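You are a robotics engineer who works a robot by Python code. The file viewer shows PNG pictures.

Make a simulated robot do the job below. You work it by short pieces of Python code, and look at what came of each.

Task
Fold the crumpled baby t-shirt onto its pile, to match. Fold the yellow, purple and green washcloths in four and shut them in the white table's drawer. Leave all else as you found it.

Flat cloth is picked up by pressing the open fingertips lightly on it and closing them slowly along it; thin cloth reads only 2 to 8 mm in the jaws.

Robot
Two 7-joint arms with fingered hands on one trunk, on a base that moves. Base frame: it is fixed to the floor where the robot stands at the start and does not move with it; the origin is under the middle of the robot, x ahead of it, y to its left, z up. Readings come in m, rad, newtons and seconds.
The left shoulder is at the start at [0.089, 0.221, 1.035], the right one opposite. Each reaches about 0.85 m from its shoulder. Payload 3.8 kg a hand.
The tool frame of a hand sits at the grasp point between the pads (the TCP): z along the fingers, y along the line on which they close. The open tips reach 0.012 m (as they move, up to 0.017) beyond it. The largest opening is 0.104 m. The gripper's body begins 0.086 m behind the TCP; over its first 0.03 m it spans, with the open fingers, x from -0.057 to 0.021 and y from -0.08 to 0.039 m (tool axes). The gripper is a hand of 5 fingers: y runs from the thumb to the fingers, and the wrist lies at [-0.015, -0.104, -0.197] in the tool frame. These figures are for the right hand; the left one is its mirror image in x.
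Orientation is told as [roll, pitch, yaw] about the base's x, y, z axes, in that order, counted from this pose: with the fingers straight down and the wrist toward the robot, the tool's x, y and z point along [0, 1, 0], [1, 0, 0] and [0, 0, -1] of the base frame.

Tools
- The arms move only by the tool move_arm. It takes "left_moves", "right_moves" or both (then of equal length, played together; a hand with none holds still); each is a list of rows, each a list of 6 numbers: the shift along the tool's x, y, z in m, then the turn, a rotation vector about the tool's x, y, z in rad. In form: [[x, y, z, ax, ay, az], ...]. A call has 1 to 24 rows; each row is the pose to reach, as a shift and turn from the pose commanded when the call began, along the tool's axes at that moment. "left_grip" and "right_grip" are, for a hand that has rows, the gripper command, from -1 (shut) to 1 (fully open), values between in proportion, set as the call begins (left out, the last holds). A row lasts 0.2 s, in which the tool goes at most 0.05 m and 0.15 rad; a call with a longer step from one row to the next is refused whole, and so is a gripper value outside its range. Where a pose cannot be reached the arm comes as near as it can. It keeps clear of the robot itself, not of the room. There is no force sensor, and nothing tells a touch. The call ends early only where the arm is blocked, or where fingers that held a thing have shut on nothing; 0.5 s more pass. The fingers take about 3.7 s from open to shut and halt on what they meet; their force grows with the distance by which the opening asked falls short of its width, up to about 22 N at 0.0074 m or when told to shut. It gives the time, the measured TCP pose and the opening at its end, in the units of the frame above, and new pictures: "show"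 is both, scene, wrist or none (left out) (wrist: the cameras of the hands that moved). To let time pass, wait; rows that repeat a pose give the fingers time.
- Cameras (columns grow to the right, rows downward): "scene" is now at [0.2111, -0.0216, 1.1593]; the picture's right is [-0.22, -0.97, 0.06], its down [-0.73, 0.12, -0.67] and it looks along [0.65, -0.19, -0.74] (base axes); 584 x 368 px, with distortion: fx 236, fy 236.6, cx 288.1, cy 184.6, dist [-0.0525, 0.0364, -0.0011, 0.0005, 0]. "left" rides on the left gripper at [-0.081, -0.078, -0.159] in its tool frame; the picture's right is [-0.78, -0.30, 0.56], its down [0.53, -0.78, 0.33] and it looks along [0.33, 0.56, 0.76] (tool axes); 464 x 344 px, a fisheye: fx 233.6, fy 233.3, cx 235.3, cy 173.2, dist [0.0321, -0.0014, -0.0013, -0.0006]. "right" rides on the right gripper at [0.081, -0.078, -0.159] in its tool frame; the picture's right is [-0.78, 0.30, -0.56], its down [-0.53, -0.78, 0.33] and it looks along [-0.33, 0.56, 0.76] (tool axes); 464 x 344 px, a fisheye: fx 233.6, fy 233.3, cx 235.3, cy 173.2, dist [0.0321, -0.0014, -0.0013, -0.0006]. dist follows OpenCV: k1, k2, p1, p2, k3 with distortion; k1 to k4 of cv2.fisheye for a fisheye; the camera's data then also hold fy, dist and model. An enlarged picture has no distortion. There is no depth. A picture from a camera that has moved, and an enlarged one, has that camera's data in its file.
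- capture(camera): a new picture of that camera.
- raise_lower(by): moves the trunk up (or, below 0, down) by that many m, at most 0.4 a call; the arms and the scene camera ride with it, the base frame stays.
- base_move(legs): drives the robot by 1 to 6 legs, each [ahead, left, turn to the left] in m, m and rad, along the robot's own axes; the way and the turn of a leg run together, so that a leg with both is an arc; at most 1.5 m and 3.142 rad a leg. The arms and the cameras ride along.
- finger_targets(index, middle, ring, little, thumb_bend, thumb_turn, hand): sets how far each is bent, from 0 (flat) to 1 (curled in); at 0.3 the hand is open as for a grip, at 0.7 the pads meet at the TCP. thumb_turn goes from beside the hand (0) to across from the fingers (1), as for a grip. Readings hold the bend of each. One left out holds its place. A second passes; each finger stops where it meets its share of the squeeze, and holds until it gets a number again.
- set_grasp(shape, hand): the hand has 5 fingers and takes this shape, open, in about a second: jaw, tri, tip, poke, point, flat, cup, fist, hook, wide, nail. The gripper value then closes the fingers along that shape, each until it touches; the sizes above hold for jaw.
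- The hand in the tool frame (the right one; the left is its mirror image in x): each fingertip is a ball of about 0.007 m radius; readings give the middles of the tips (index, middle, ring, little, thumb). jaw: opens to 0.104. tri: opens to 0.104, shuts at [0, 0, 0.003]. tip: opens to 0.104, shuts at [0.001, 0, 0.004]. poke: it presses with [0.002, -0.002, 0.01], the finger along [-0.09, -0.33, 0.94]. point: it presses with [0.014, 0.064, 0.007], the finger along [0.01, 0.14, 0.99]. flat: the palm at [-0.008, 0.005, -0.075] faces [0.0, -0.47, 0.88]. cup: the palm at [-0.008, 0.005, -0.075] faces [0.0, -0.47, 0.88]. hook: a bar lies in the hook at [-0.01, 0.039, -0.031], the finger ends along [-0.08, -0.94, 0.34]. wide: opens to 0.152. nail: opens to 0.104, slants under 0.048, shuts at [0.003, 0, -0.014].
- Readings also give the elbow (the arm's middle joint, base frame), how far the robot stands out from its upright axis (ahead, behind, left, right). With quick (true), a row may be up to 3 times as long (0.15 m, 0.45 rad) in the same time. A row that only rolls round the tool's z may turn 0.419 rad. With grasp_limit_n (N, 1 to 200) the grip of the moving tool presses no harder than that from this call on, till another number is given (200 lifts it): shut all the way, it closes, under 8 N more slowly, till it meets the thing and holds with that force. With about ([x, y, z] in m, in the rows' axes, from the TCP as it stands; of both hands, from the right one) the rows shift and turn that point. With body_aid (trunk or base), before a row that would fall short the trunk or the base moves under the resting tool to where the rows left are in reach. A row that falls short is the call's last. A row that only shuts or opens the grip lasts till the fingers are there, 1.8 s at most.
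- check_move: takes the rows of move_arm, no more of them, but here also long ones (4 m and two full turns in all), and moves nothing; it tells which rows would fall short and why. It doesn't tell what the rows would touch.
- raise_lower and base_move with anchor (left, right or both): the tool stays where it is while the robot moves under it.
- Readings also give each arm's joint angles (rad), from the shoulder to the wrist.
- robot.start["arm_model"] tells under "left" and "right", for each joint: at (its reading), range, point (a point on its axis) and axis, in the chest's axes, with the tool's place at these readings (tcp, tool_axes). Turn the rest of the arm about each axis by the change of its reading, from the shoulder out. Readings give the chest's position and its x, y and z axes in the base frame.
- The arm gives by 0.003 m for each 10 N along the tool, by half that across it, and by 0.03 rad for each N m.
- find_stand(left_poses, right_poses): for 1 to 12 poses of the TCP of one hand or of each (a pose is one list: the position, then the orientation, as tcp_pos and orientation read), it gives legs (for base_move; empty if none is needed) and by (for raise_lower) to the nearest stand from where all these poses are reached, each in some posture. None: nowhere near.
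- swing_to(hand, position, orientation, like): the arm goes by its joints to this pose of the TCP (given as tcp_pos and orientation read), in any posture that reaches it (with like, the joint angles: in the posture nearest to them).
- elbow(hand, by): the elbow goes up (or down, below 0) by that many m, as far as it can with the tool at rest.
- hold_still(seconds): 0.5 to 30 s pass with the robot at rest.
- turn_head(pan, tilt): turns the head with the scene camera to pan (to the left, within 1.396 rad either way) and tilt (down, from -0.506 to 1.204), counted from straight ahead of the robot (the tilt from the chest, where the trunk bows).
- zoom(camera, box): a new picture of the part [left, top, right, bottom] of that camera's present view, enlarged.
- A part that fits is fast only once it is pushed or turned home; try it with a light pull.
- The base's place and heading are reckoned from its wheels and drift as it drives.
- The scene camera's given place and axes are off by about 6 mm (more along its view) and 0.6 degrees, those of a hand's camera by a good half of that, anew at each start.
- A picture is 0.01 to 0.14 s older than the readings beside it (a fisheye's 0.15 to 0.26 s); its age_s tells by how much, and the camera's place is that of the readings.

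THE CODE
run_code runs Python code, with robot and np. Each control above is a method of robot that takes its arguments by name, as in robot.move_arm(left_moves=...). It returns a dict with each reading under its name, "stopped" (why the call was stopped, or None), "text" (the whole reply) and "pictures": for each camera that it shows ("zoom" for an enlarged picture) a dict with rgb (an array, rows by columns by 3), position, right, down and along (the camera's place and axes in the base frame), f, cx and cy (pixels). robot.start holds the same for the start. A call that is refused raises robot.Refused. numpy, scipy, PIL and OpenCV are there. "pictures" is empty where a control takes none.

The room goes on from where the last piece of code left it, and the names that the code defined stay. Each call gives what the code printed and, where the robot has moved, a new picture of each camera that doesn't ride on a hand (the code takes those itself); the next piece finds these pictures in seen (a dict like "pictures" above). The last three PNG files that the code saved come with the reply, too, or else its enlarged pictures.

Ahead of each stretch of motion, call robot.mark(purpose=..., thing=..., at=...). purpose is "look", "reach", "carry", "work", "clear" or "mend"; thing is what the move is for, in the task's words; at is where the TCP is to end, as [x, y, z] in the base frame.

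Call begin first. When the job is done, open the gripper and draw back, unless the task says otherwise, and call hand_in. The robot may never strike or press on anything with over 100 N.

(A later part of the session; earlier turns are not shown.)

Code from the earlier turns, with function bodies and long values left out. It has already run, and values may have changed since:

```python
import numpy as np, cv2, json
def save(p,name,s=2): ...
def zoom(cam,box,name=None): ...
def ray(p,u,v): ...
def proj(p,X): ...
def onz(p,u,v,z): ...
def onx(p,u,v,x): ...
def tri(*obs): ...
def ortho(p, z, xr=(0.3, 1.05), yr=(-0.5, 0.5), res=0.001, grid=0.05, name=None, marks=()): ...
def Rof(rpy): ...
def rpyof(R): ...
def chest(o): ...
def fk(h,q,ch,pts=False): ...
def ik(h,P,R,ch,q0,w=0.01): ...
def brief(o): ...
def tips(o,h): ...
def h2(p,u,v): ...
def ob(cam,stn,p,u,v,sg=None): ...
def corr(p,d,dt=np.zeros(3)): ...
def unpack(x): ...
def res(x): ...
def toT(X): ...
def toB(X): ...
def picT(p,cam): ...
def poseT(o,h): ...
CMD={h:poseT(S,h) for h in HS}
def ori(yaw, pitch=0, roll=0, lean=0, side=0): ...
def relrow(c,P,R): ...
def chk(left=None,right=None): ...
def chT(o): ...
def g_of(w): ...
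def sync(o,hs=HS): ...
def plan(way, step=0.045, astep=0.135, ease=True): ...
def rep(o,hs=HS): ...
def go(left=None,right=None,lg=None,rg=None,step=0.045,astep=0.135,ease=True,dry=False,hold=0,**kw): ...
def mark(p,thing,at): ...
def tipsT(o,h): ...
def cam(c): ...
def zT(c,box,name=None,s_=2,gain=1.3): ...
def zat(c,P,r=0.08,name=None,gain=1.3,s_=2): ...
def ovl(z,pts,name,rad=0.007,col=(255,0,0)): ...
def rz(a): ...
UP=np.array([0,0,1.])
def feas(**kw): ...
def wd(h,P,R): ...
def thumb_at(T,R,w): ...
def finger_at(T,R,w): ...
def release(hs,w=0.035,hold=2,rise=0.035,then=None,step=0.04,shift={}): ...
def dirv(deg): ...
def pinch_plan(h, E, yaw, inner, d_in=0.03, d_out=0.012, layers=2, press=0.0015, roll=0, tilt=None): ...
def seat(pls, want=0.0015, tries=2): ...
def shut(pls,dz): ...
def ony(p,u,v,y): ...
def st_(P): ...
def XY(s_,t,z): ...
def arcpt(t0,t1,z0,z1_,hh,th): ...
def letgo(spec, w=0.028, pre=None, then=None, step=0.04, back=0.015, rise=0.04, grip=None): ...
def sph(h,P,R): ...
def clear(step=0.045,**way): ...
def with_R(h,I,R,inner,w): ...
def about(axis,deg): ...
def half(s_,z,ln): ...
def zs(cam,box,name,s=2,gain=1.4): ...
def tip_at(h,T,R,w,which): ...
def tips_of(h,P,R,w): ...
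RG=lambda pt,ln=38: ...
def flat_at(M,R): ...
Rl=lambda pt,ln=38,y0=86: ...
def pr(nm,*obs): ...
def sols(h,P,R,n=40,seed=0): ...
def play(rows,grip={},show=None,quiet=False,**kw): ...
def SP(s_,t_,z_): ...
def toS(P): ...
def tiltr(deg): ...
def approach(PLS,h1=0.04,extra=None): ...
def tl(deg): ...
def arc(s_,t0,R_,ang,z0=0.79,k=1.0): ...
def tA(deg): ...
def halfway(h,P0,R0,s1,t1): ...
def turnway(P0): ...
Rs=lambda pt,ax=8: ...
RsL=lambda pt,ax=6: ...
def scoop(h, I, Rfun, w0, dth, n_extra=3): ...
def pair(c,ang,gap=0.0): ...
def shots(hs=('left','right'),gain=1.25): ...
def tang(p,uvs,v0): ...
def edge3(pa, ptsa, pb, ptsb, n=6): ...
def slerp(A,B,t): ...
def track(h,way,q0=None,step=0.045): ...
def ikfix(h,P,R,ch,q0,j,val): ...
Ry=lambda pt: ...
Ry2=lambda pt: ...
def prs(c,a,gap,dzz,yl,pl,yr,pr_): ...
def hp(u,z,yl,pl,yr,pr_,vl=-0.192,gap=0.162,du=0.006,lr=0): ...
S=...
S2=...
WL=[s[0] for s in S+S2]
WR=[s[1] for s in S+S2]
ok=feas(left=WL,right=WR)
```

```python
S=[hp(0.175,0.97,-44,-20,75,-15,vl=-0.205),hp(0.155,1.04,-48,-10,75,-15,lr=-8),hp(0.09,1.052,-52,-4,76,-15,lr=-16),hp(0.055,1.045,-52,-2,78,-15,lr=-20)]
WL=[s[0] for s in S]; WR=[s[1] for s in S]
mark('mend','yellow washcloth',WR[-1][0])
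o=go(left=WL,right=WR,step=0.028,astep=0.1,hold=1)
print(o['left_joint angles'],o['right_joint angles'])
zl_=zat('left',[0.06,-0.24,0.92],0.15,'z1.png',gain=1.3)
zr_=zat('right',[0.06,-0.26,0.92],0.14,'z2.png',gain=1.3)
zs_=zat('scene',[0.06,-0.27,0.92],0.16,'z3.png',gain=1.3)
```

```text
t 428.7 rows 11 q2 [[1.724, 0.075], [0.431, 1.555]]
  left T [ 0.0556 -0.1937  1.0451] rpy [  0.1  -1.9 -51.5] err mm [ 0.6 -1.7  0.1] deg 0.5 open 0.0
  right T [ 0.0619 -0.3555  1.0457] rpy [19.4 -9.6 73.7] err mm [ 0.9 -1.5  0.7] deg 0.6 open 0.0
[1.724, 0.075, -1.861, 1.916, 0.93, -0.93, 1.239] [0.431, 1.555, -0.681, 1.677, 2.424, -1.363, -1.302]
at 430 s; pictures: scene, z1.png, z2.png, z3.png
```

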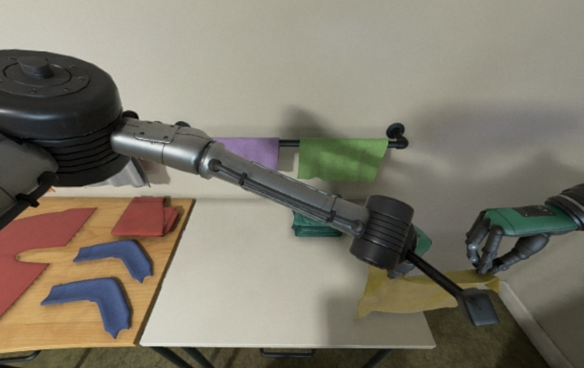

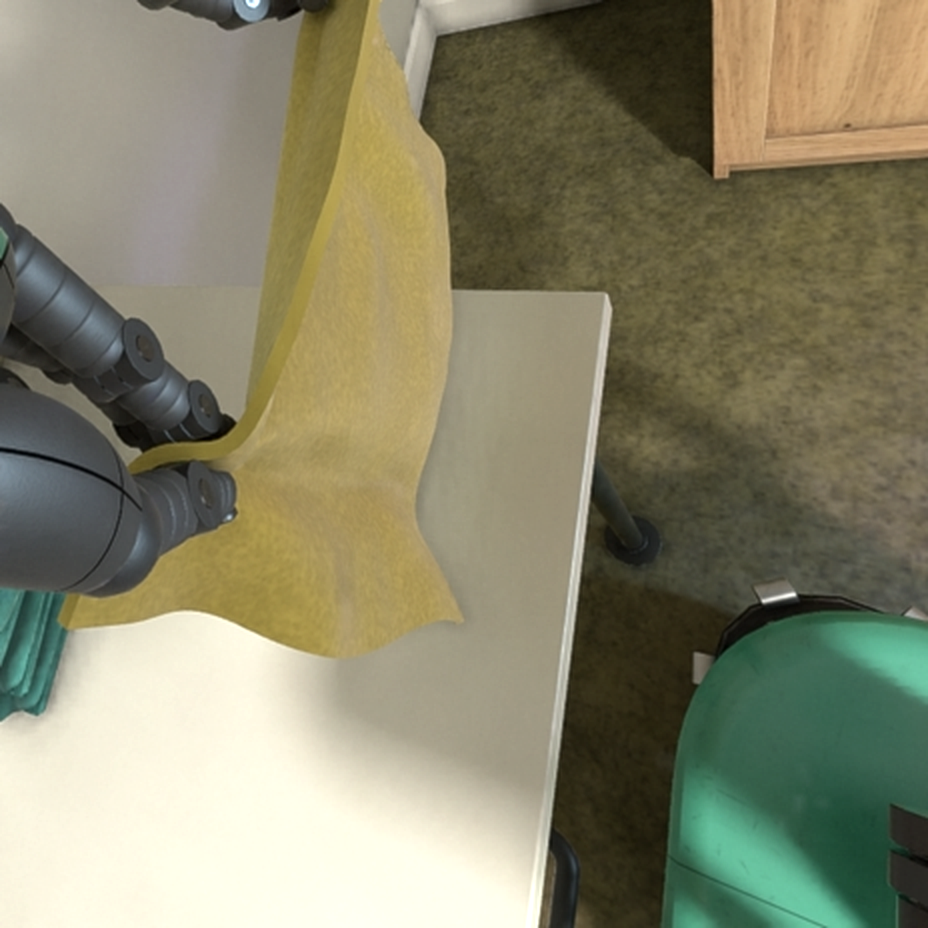

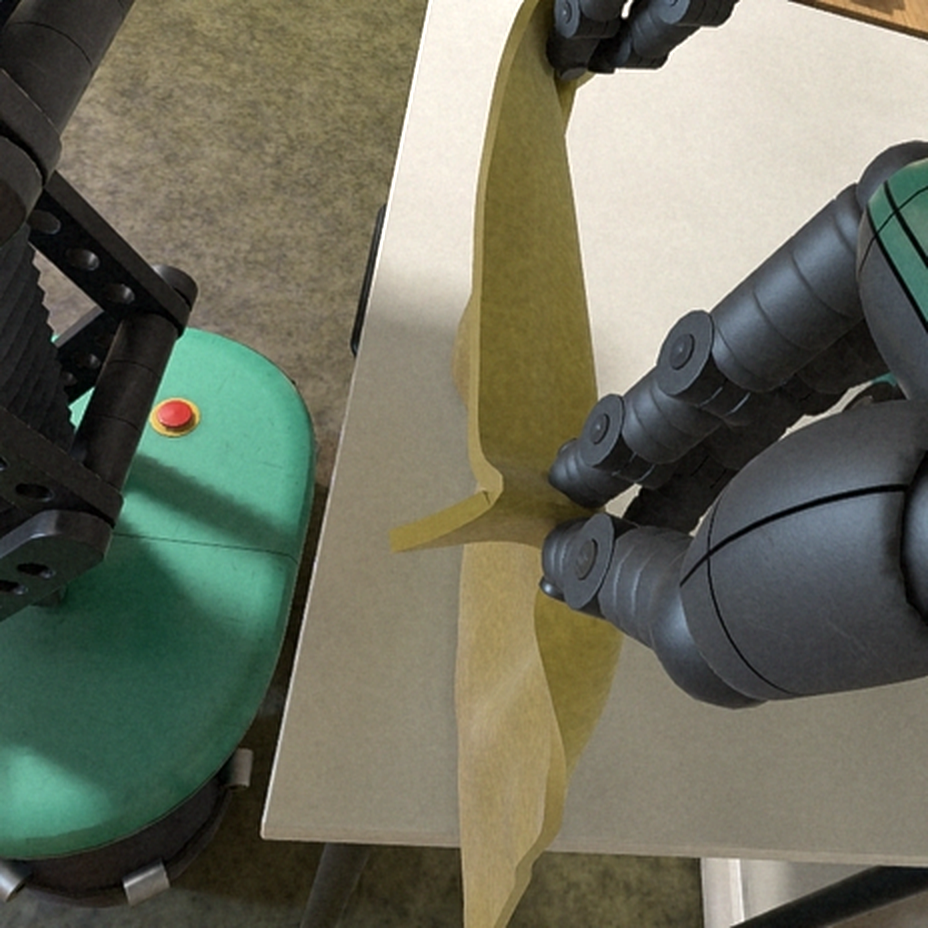

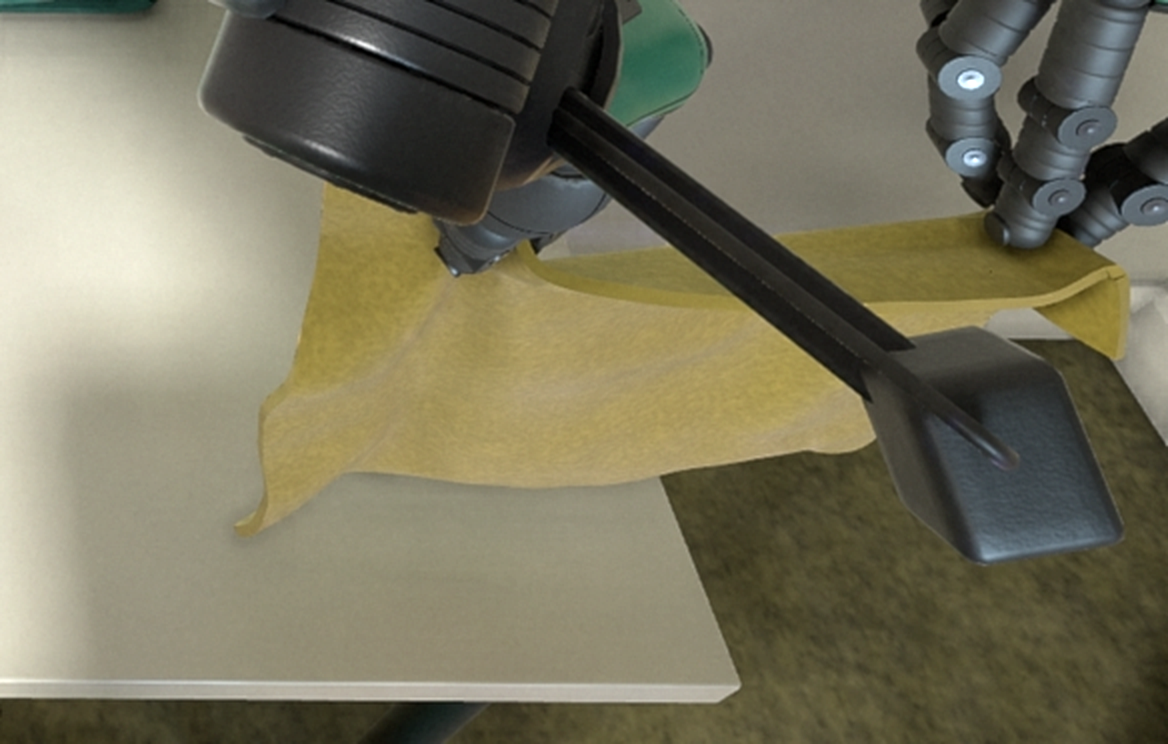

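```python
pr('Cf',(zl_,463,622),(zs_,236,532))
pr('bend bottom',(zl_,416,505),(zs_,350,472))
print('bottom'); edge3(zs_,[(450,481),(550,488),(660,476),(750,459),(820,451),(865,446)],zl_,[(416,505),(432,440),(448,360),(452,290),(447,220),(445,165),(430,138)])
pr('Cn',(zr_,393,551),(zs_,1120,358))
print('knee',onx(zr_,185,300,-0.14).round(3),ony(zr_,185,300,0.08).round(3),ony(zr_,112,520,-0.08).round(3))
print('cabinet foot',onz(zl_,720,178,0.0).round(3))
```

```text
Cf [ 0.046 -0.167  0.795] [2.2 2.2]
bend bottom [ 0.076 -0.221  0.792] [3.1 3.1]
bottom
   [ 0.265 -0.49   0.232] [1.1 1.1]
   [-0.199  0.055  1.556] [4.2 4.2]
   [ 0.004 -0.241  0.997] [3.4 3.4]
   [-0.028 -0.21   1.094] [2.2 2.2]
   [-0.044 -0.194  1.144] [2. 2.]
   [-0.052 -0.187  1.168] [1.9 1.9]
Cn [ 0.021 -0.366  1.033] [0.7 0.7]
knee [-0.14   0.068  0.553] [-0.144  0.08   0.538] [-0.157 -0.08   0.458]
cabinet foot [-0.015 -0.893  0.   ]
at 430 s; pictures: none, as the robot has not moved
```

```python
def hp(u,z,yl,pl,yr,pr_,vl=-0.187,gap=0.162,du=0.004,lr=0,dzr=-0.013):
    return (np.array([u,vl,z]),ori(yl,pitch=pl)),(np.array([u+du,vl-gap,z+dzr]),ori(yr,pitch=pr_,lean=lr))
S2=[hp(0.075,1.03,-50,-2,78,-15,lr=-20),hp(0.13,0.992,-48,0,76,-15,lr=-18),hp(0.195,0.942,-44,0,73,-15,lr=-12),hp(0.255,0.892,-40,-4,70,-15,lr=-2)]
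WL=[s[0] for s in S2]; WR=[s[1] for s in S2]
print([wd('left',*w_) for w_ in WL],[wd('right',*w_) for w_ in WR]); assert feas(left=WL,right=WR)
mark('work','yellow washcloth',WR[-1][0])
o=go(left=WL,right=WR,step=0.022,astep=0.1)
zl_=zat('left',[0.16,-0.24,0.80],0.15,'z1.png',gain=1.3)
zr_=zat('right',[0.17,-0.28,0.80],0.14,'z2.png',gain=1.3)
zs_=zat('scene',[0.16,-0.27,0.81],0.15,'z3.png',gain=1.3)
```

```text
[0.416, 0.466, 0.524, 0.575] [0.478, 0.522, 0.569, 0.607]
t 435.6 rows 13 q2 [[1.223, -0.087], [0.817, 0.714]]
  left T [ 0.2548 -0.1879  0.8919] rpy [  0.1  -3.6 -40.1] err mm [-0.2 -0.9 -0.1] deg 0.4 open 0.0
  right T [ 0.2591 -0.3496  0.8804] rpy [  1.9 -14.3  70. ] err mm [ 0.1 -0.6  1.4] deg 0.4 open 0.0
at 436 s; pictures: scene, z1.png, z2.png, z3.png
```

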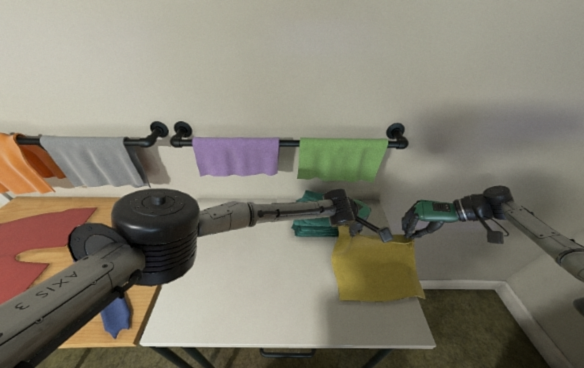

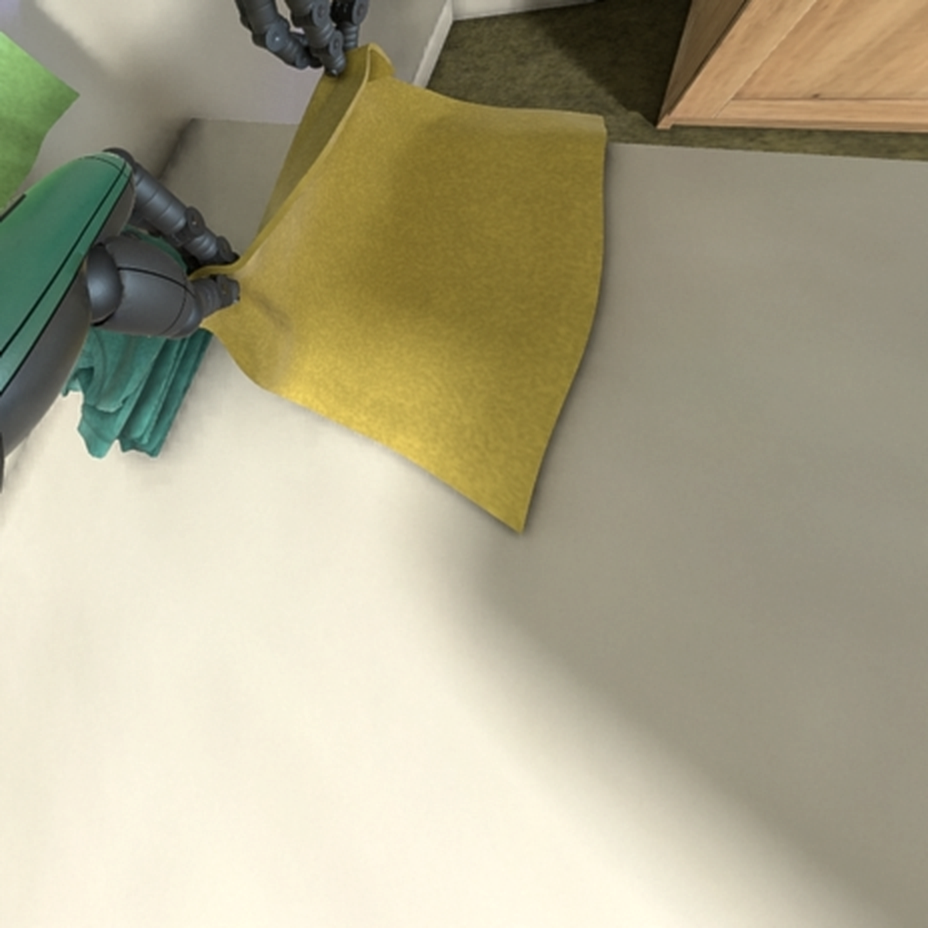

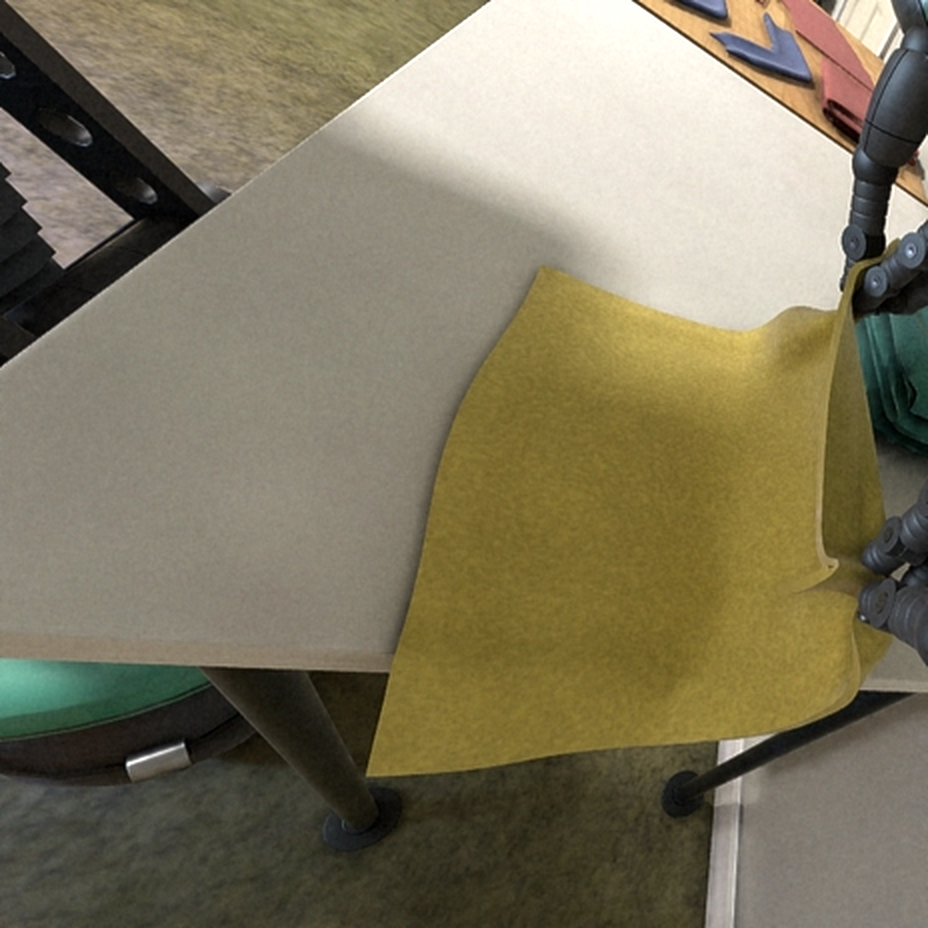

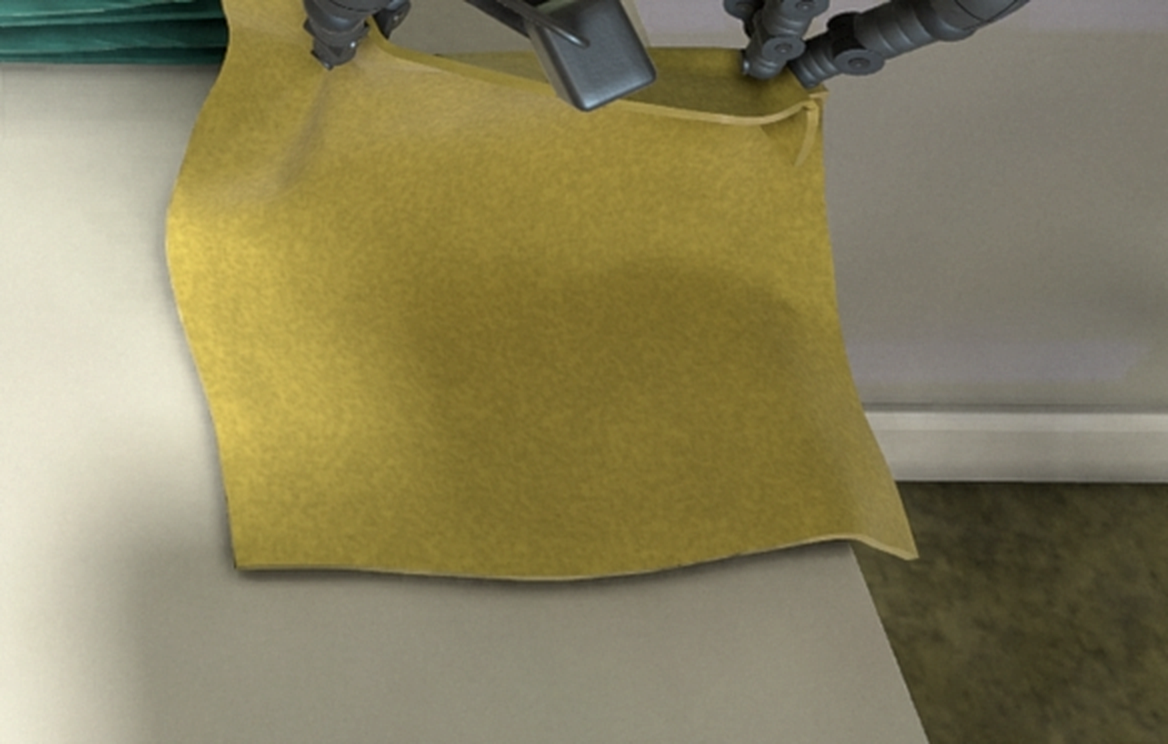

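```python
Cf=pr('Cf',(zl_,522,532),(zs_,235,570),(zr_,541,266))
Cr=pr('Cr',(zl_,605,118),(zs_,916,557),(zr_,367,776))
print('near edge',[onz(zs_,u,v,0.787).round(3) for u,v in ((350,569),(450,575),(550,578),(650,569),(750,551),(840,537))])
print('left edge',[onz(zs_,u,v,0.787).round(3) for u,v in ((225,470),(205,385),(180,310))])
print(np.linalg.norm(Cf-Cr))
zs2_=zat('scene',[0.25,-0.27,0.87],0.14,'z1.png',gain=1.3)
pl_=zT('left',[130,170,260,300],'z2.png',2,1.3)
```

```text
Cf [ 0.105 -0.14   0.783] [1.2 2.  3. ]
Cr [ 0.121 -0.391  0.757] [1.6 2.  3. ]
near edge [array([ 0.102, -0.178,  0.787]), array([ 0.1  , -0.212,  0.787]), array([ 0.1  , -0.247,  0.787]), array([ 0.103, -0.282,  0.787]), array([ 0.109, -0.319,  0.787]), array([ 0.114, -0.352,  0.787])]
left edge [array([ 0.136, -0.141,  0.787]), array([ 0.167, -0.138,  0.787]), array([ 0.197, -0.133,  0.787])]
0.2533817081006441
at 436 s; pictures: z1.png, z2.png
```

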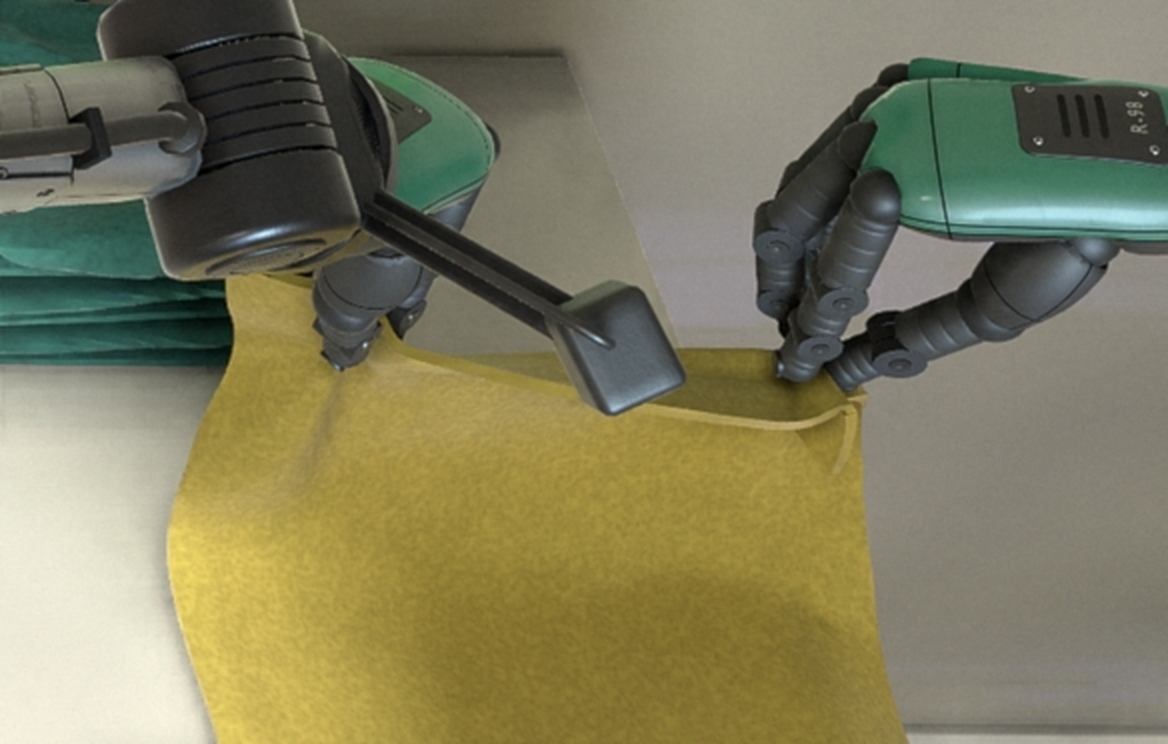

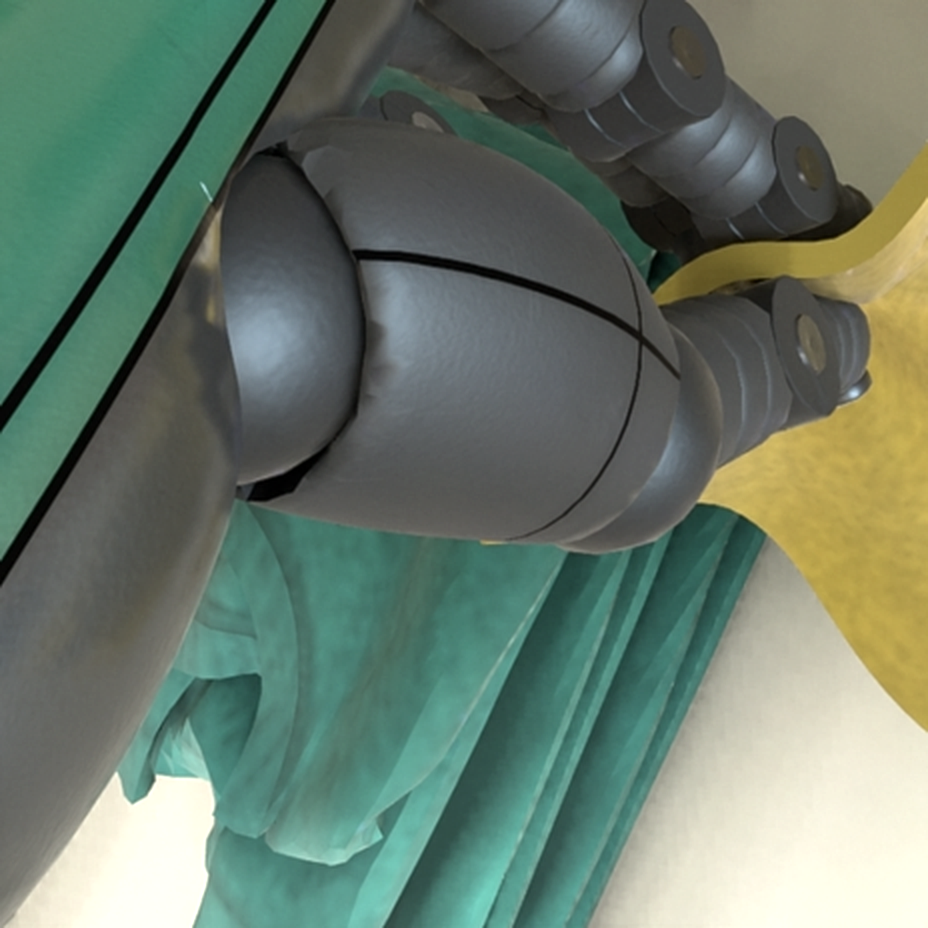

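```python
WL=[(np.array([0.215,-0.189,0.89]),ori(-36,pitch=-12)),(np.array([0.172,-0.19,0.876]),ori(-30,pitch=-22,roll=4)),(np.array([0.142,-0.19,0.85]),ori(-24,pitch=-30,roll=8)),(np.array([0.127,-0.19,0.828]),ori(-20,pitch=-35,roll=10))]
WR=[(np.array([0.226,-0.351,0.88]),ori(74,pitch=-15)),(np.array([0.19,-0.352,0.868]),ori(79,pitch=-15)),(np.array([0.163,-0.352,0.845]),ori(83,pitch=-15,lean=2)),(np.array([0.15,-0.352,0.826]),ori(86,pitch=-15,lean=4))]
print([wd('left',*w_) for w_ in WL],[wd('right',*w_) for w_ in WR]); ok=feas(left=WL,right=WR); clear(left=WL,right=WR); assert ok
mark('work','yellow washcloth',WR[-1][0])
o=go(left=WL,right=WR,step=0.018,astep=0.09)
zl_=zat('left',[0.15,-0.22,0.80],0.10,'z1.png',gain=1.4)
zr_=zat('right',[0.16,-0.32,0.80],0.11,'z2.png',gain=1.4)
zs_=zat('scene',[0.16,-0.27,0.80],0.14,'z3.png',gain=1.3)
```

```text
[0.533, 0.511, 0.527, 0.552] [0.588, 0.578, 0.574, 0.577]
hands 0.087 0 [1, 1] rail/cloths (0.101, 0, 1) table (0.038, 6, 7) rows 7
t 438.5 rows 10 q2 [[0.611, -0.117], [0.452, 0.902]]
  left T [ 0.1286 -0.1902  0.8287] rpy [ 10.4 -35.  -19.9] err mm [ 1.6 -0.2  0.7] deg 0.4 open 0.0
  right T [ 0.1497 -0.3528  0.8274] rpy [ -4.3 -15.1  87.3] err mm [-0.3 -0.8  1.4] deg 0.3 open 0.0
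at 439 s; pictures: scene, z1.png, z2.png, z3.png
```

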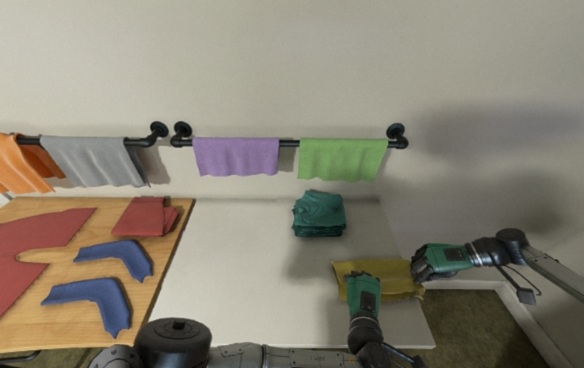

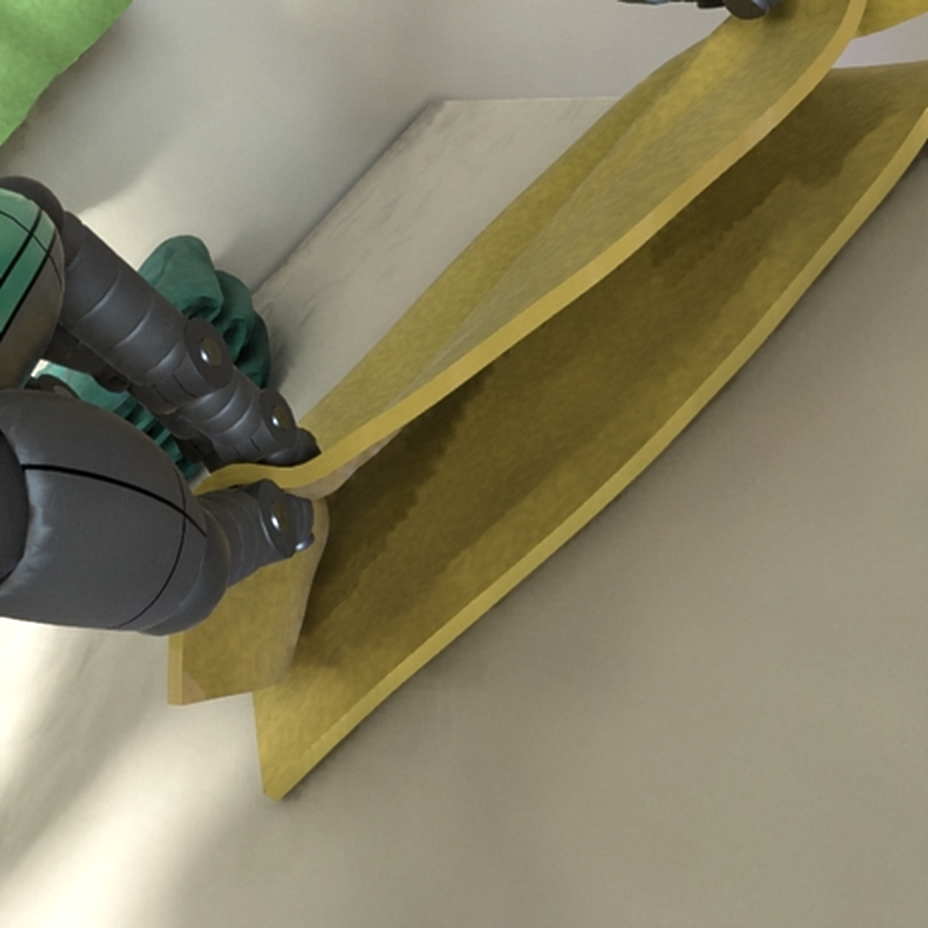

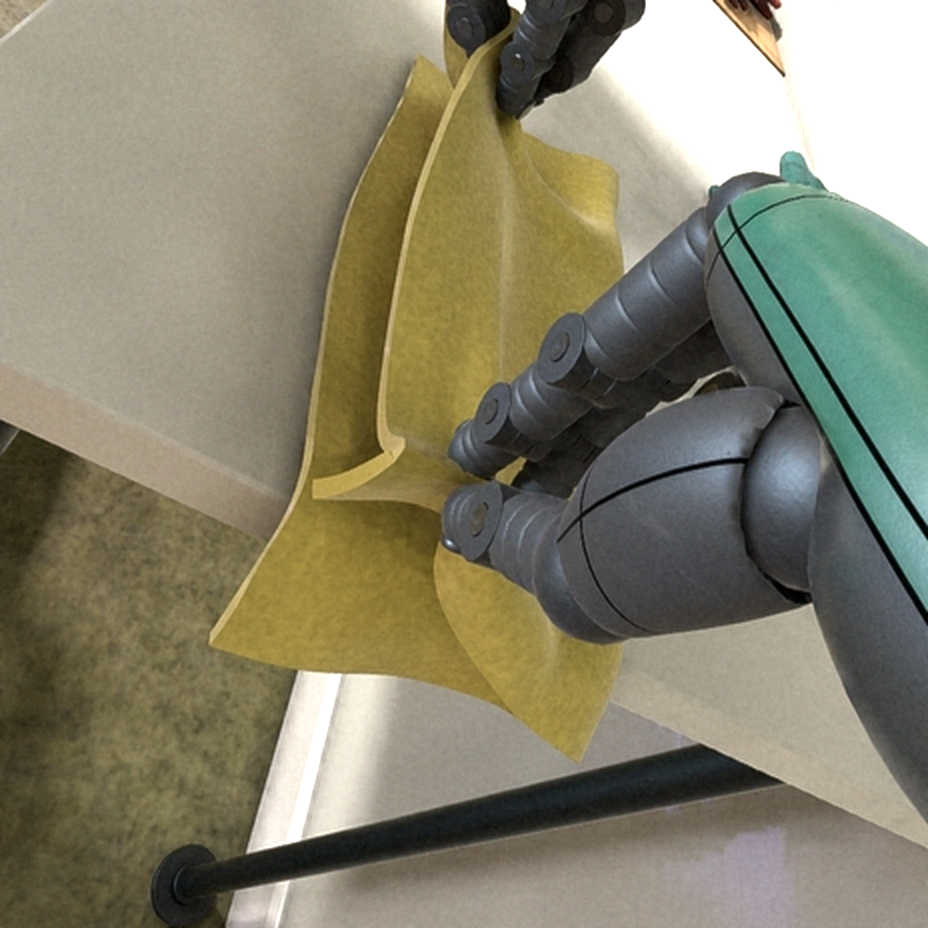

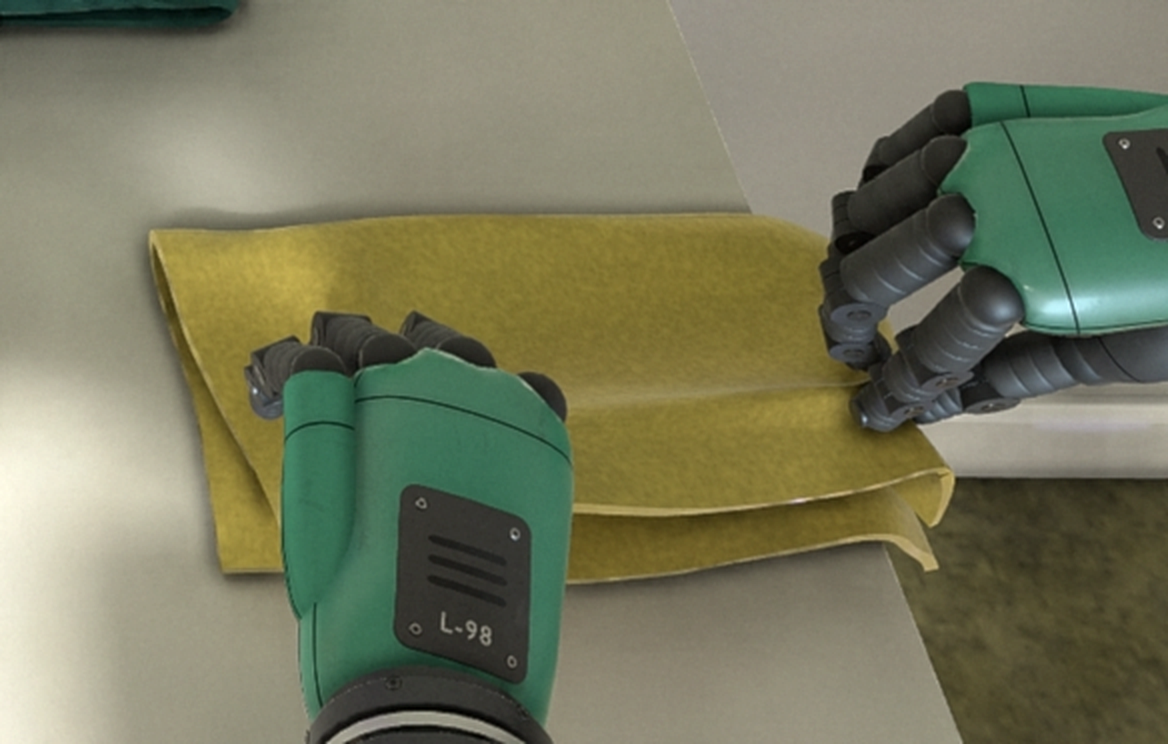

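```python
print('top edge'); edge3(zs_,[(590,512),(680,514),(780,503),(870,487)],zr_,[(470,55),(440,130),(415,200),(400,270),(388,350),(385,420),(395,447)])
print('low edge',[onz(zs_,u,v,0.787).round(3) for u,v in ((222,572),(600,580),(700,567),(800,547),(870,536))])
pr('ear tip',(zs_,932,526),(zr_,313,490)); pr('Cr',(zs_,935,569),(zr_,211,640)); pr('Cf',(zs_,222,572),(zl_,266,793),(zr_,420,57))
print('Cl',[ony(zl_,170,700,v).round(3) for v in (-0.14,-0.15,-0.16)], 'F1',[onz(zs_,u,v,0.797).round(3) for u,v in ((152,232),(450,215),(750,214))])
print(zl_['position'].round(3))
```

```text
top edge
   [ 0.114 -0.254  0.808] [1.5 1.5]
   [ 0.109 -0.277  0.82 ] [1.6 1.6]
   [ 0.103 -0.3    0.838] [0. 0.]
   [ 0.115 -0.338  0.822] [0. 0.]
low edge [array([ 0.102, -0.14 ,  0.787]), array([ 0.1  , -0.259,  0.787]), array([ 0.104, -0.293,  0.787]), array([ 0.111, -0.327,  0.787]), array([ 0.114, -0.351,  0.787])]
ear tip [ 0.114 -0.365  0.801] [1.7 1.7]
Cr [ 0.118 -0.385  0.756] [1.9 1.9]
Cf [ 0.106 -0.14   0.783] [2.1 1.7 3.5]
Cl [array([ 0.112, -0.14 ,  0.812]), array([ 0.096, -0.15 ,  0.821]), array([ 0.081, -0.16 ,  0.829])] F1 [array([ 0.215, -0.131,  0.797]), array([ 0.222, -0.239,  0.797]), array([ 0.223, -0.348,  0.797])]
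[-0.045 -0.242  0.898]
at 439 s; pictures: none, as the robot has not moved
```

```python
PL,RLc=CMD['left']; PR,RRc=CMD['right']
o=play({'left':[(PL+[-0.003,0,-0.01],RLc),(PL+[-0.006,0,-0.02],RLc)],'right':[(PR+[-0.001,-0.001,-0.005],RRc),(PR+[-0.002,-0.002,-0.009],RRc)]},quiet=True)
mark('clear','yellow washcloth',[0.15,-0.42,0.85])
P,R=CMD['right']; y=-R[:,1]; w=0.045
rows=[(P+y*min(w,0.0056*i)/2+UP*0.0004*i,R) for i in range(1,8)]
o=play({'right':rows},{'right':w})
zr_=zat('right',[0.16,-0.35,0.79],0.08,'z2.png',gain=1.5)
zs_=zat('scene',[0.16,-0.27,0.80],0.14,'z3.png',gain=1.3)
```

```text
t 441.1 rows 7 q2 [[0.489, 0.862]]
  right T [ 0.147  -0.374   0.8159] rpy [ -4.3 -15.   87.3] err mm [ 0.  -1.1  1.3] deg 0.3 open 0.0451
at 441 s; pictures: scene, z2.png, z3.png
```

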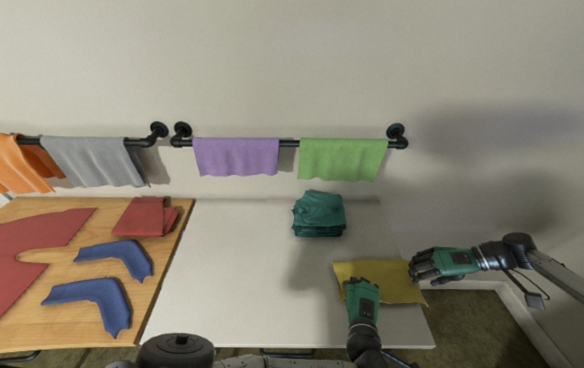

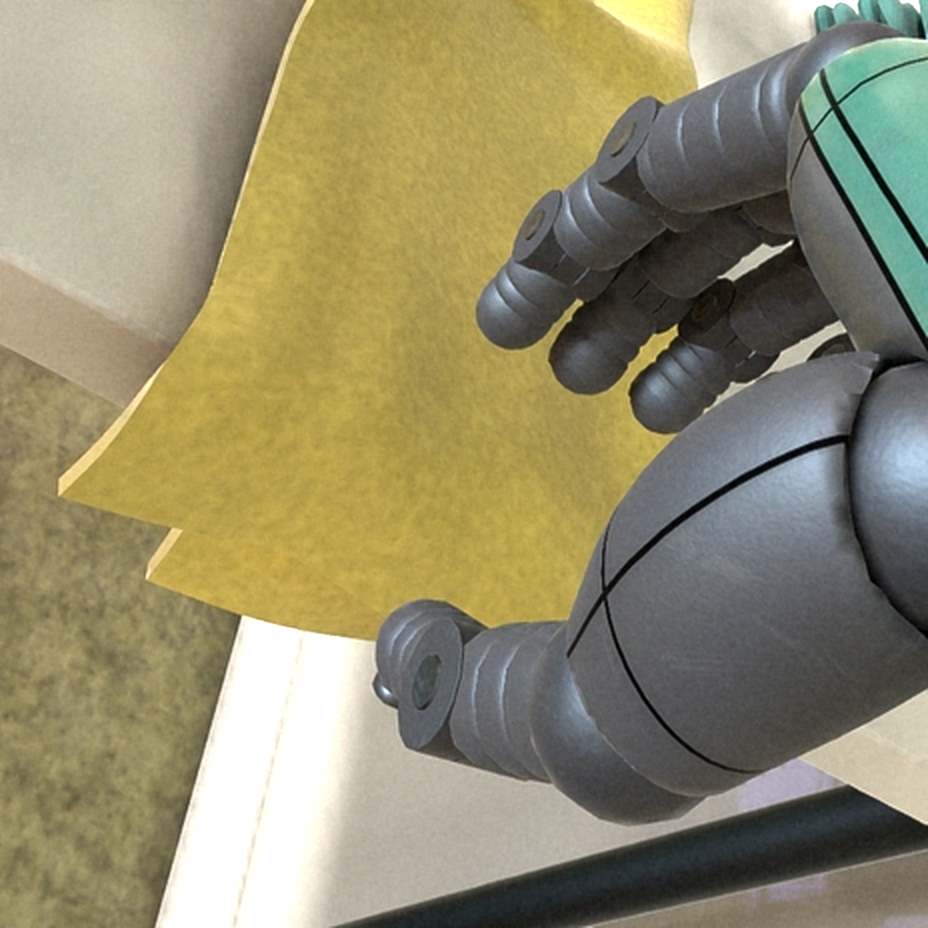

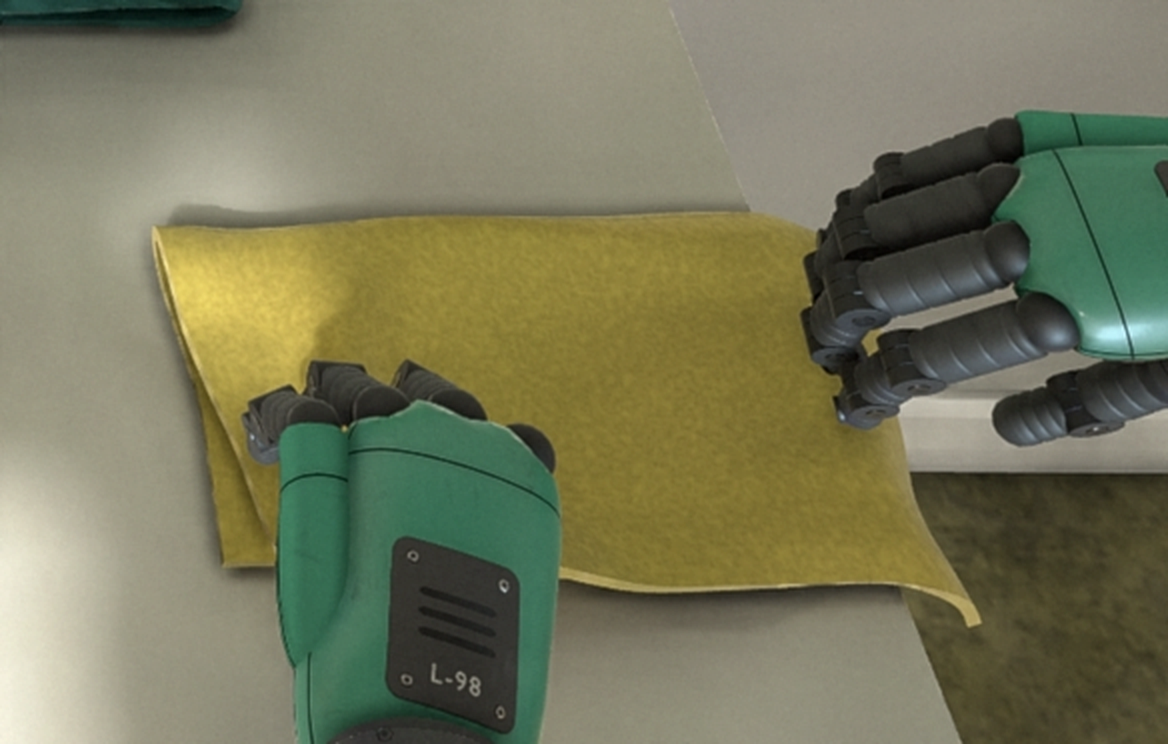

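```python
pr('top corner',(zs_,975,625),(zr_,60,494))
print('low corner',[ony(zr_,148,578,v).round(3) for v in (-0.38,-0.385,-0.39)])
print('top near edge',[onz(zs_,u,v,0.792).round(3) for u,v in ((570,573),(640,586),(740,585),(830,581),(895,584))])
zl_=zat('left',[0.12,-0.27,0.79],0.14,'z1.png',gain=1.5)
zr2_=zat('right',[0.12,-0.18,0.80],0.09,'z2.png',gain=1.5)
```

```text
top corner [ 0.095 -0.385  0.766] [2. 2.]
low corner [array([ 0.124, -0.38 ,  0.744]), array([ 0.12 , -0.385,  0.754]), array([ 0.117, -0.39 ,  0.763])]
top near edge [array([ 0.099, -0.248,  0.792]), array([ 0.095, -0.269,  0.792]), array([ 0.095, -0.301,  0.792]), array([ 0.097, -0.33 ,  0.792]), array([ 0.096, -0.35 ,  0.792])]
at 441 s; pictures: z1.png, z2.png
```

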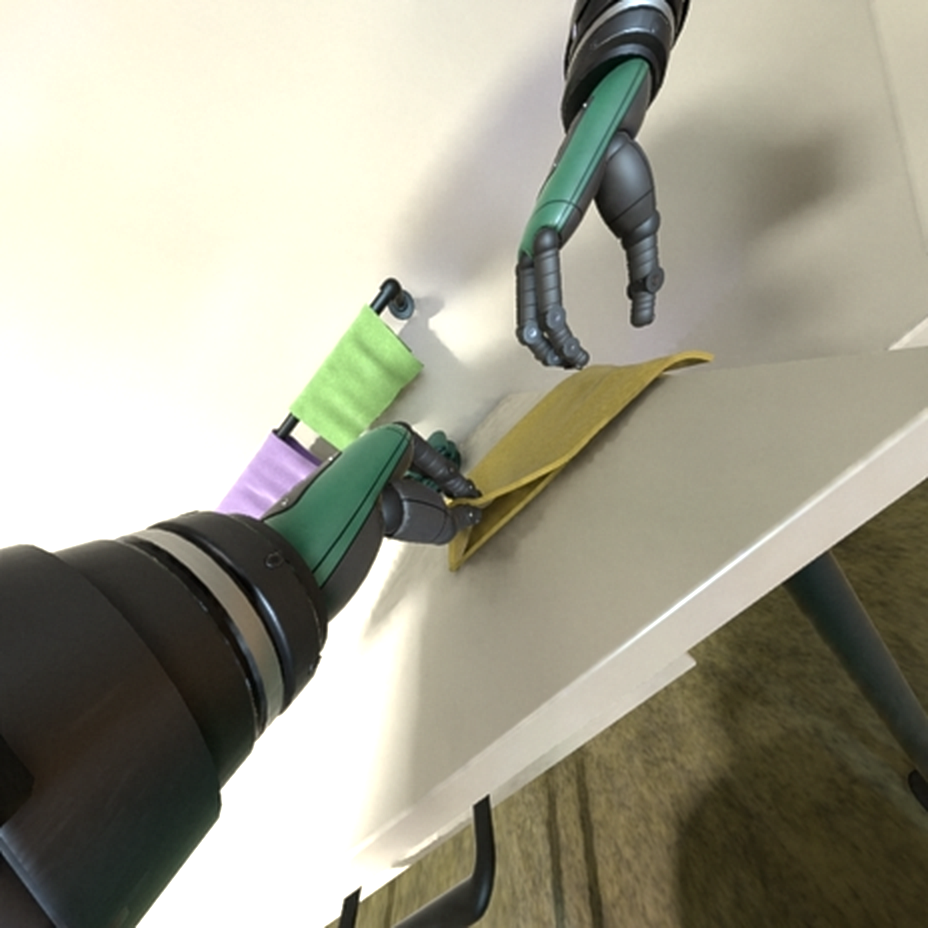

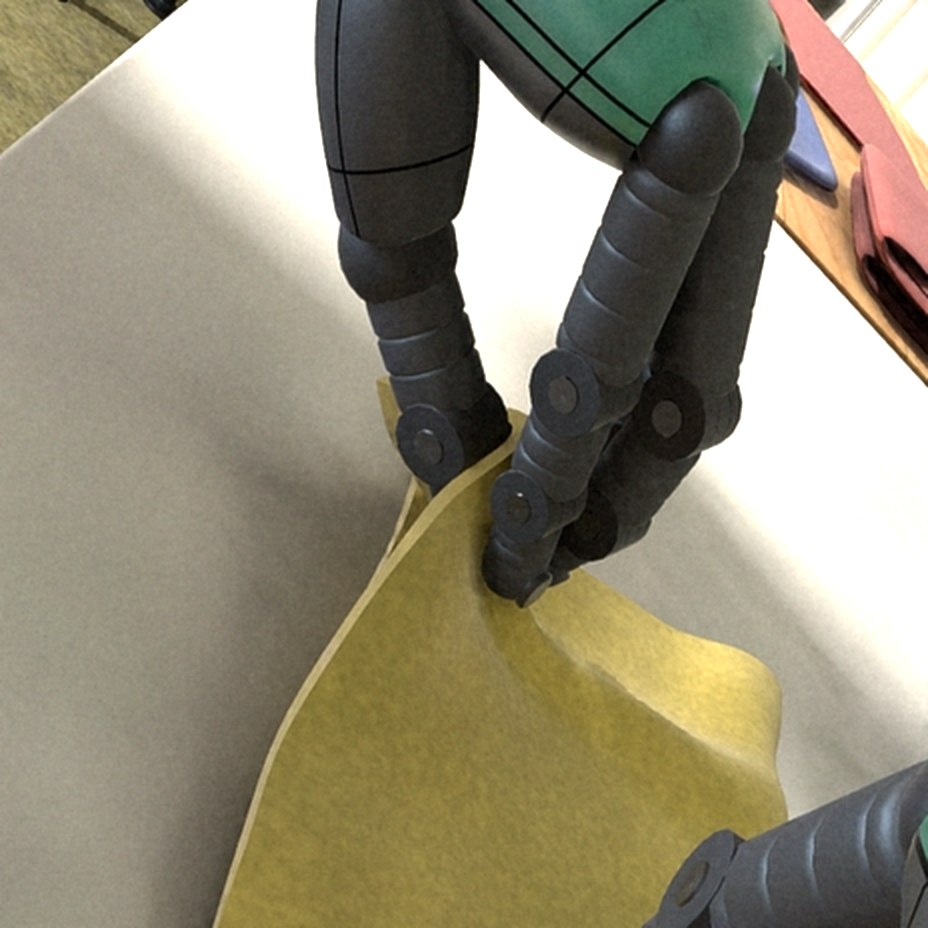

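```python
mark('clear','yellow washcloth',[0.12,0.0,0.90])
P,R=CMD['left']
o=play({'left':[(P+[0.004,0.002,0.0],R),(P+[0.007,0.003,-0.001],R)]},quiet=True)
P,R=CMD['left']; y=R[:,1]; w=0.022; b=-dirv(-20)
rows=[(P+y*min(w,0.0056*i)/2,R) for i in range(1,5)]; Q=rows[-1][0]
rows+=[(Q+b*0.010+UP*0.001,R),(Q+b*0.022+UP*0.004,R),(Q+b*0.033+UP*0.014,R),(Q+b*0.036+UP*0.035+[0,0.015,0],slerp(R,ori(-25,pitch=-20),0.2))]
CM=dict(CMD); CMD['left']=rows[-1]
rows+=plan({'left':[(np.array([0.11,-0.09,0.885]),slerp(R,ori(-25,pitch=-20),0.7)),(np.array([0.15,0.03,0.90]),ori(-25,pitch=-20))]},0.04,ease=False)['left']; CMD.update(CM)
t=chk(left=rows); assert t.startswith('every row'),t
o=play({'left':rows},{'left':w})
zs_=zat('scene',[0.16,-0.27,0.80],0.14,'z3.png',gain=1.3)
zr_=zat('right',[0.14,-0.25,0.79],0.13,'z2.png',gain=1.5)
```

```text
t 445.1 rows 14 q2 [[0.632, 0.805]]
  left T [0.15   0.03   0.9014] rpy [  0.  -20.1 -24.6] err mm [-0.  -0.   1.4] deg 0.4 open 0.023
at 445 s; pictures: scene, z3.png, z2.png
```

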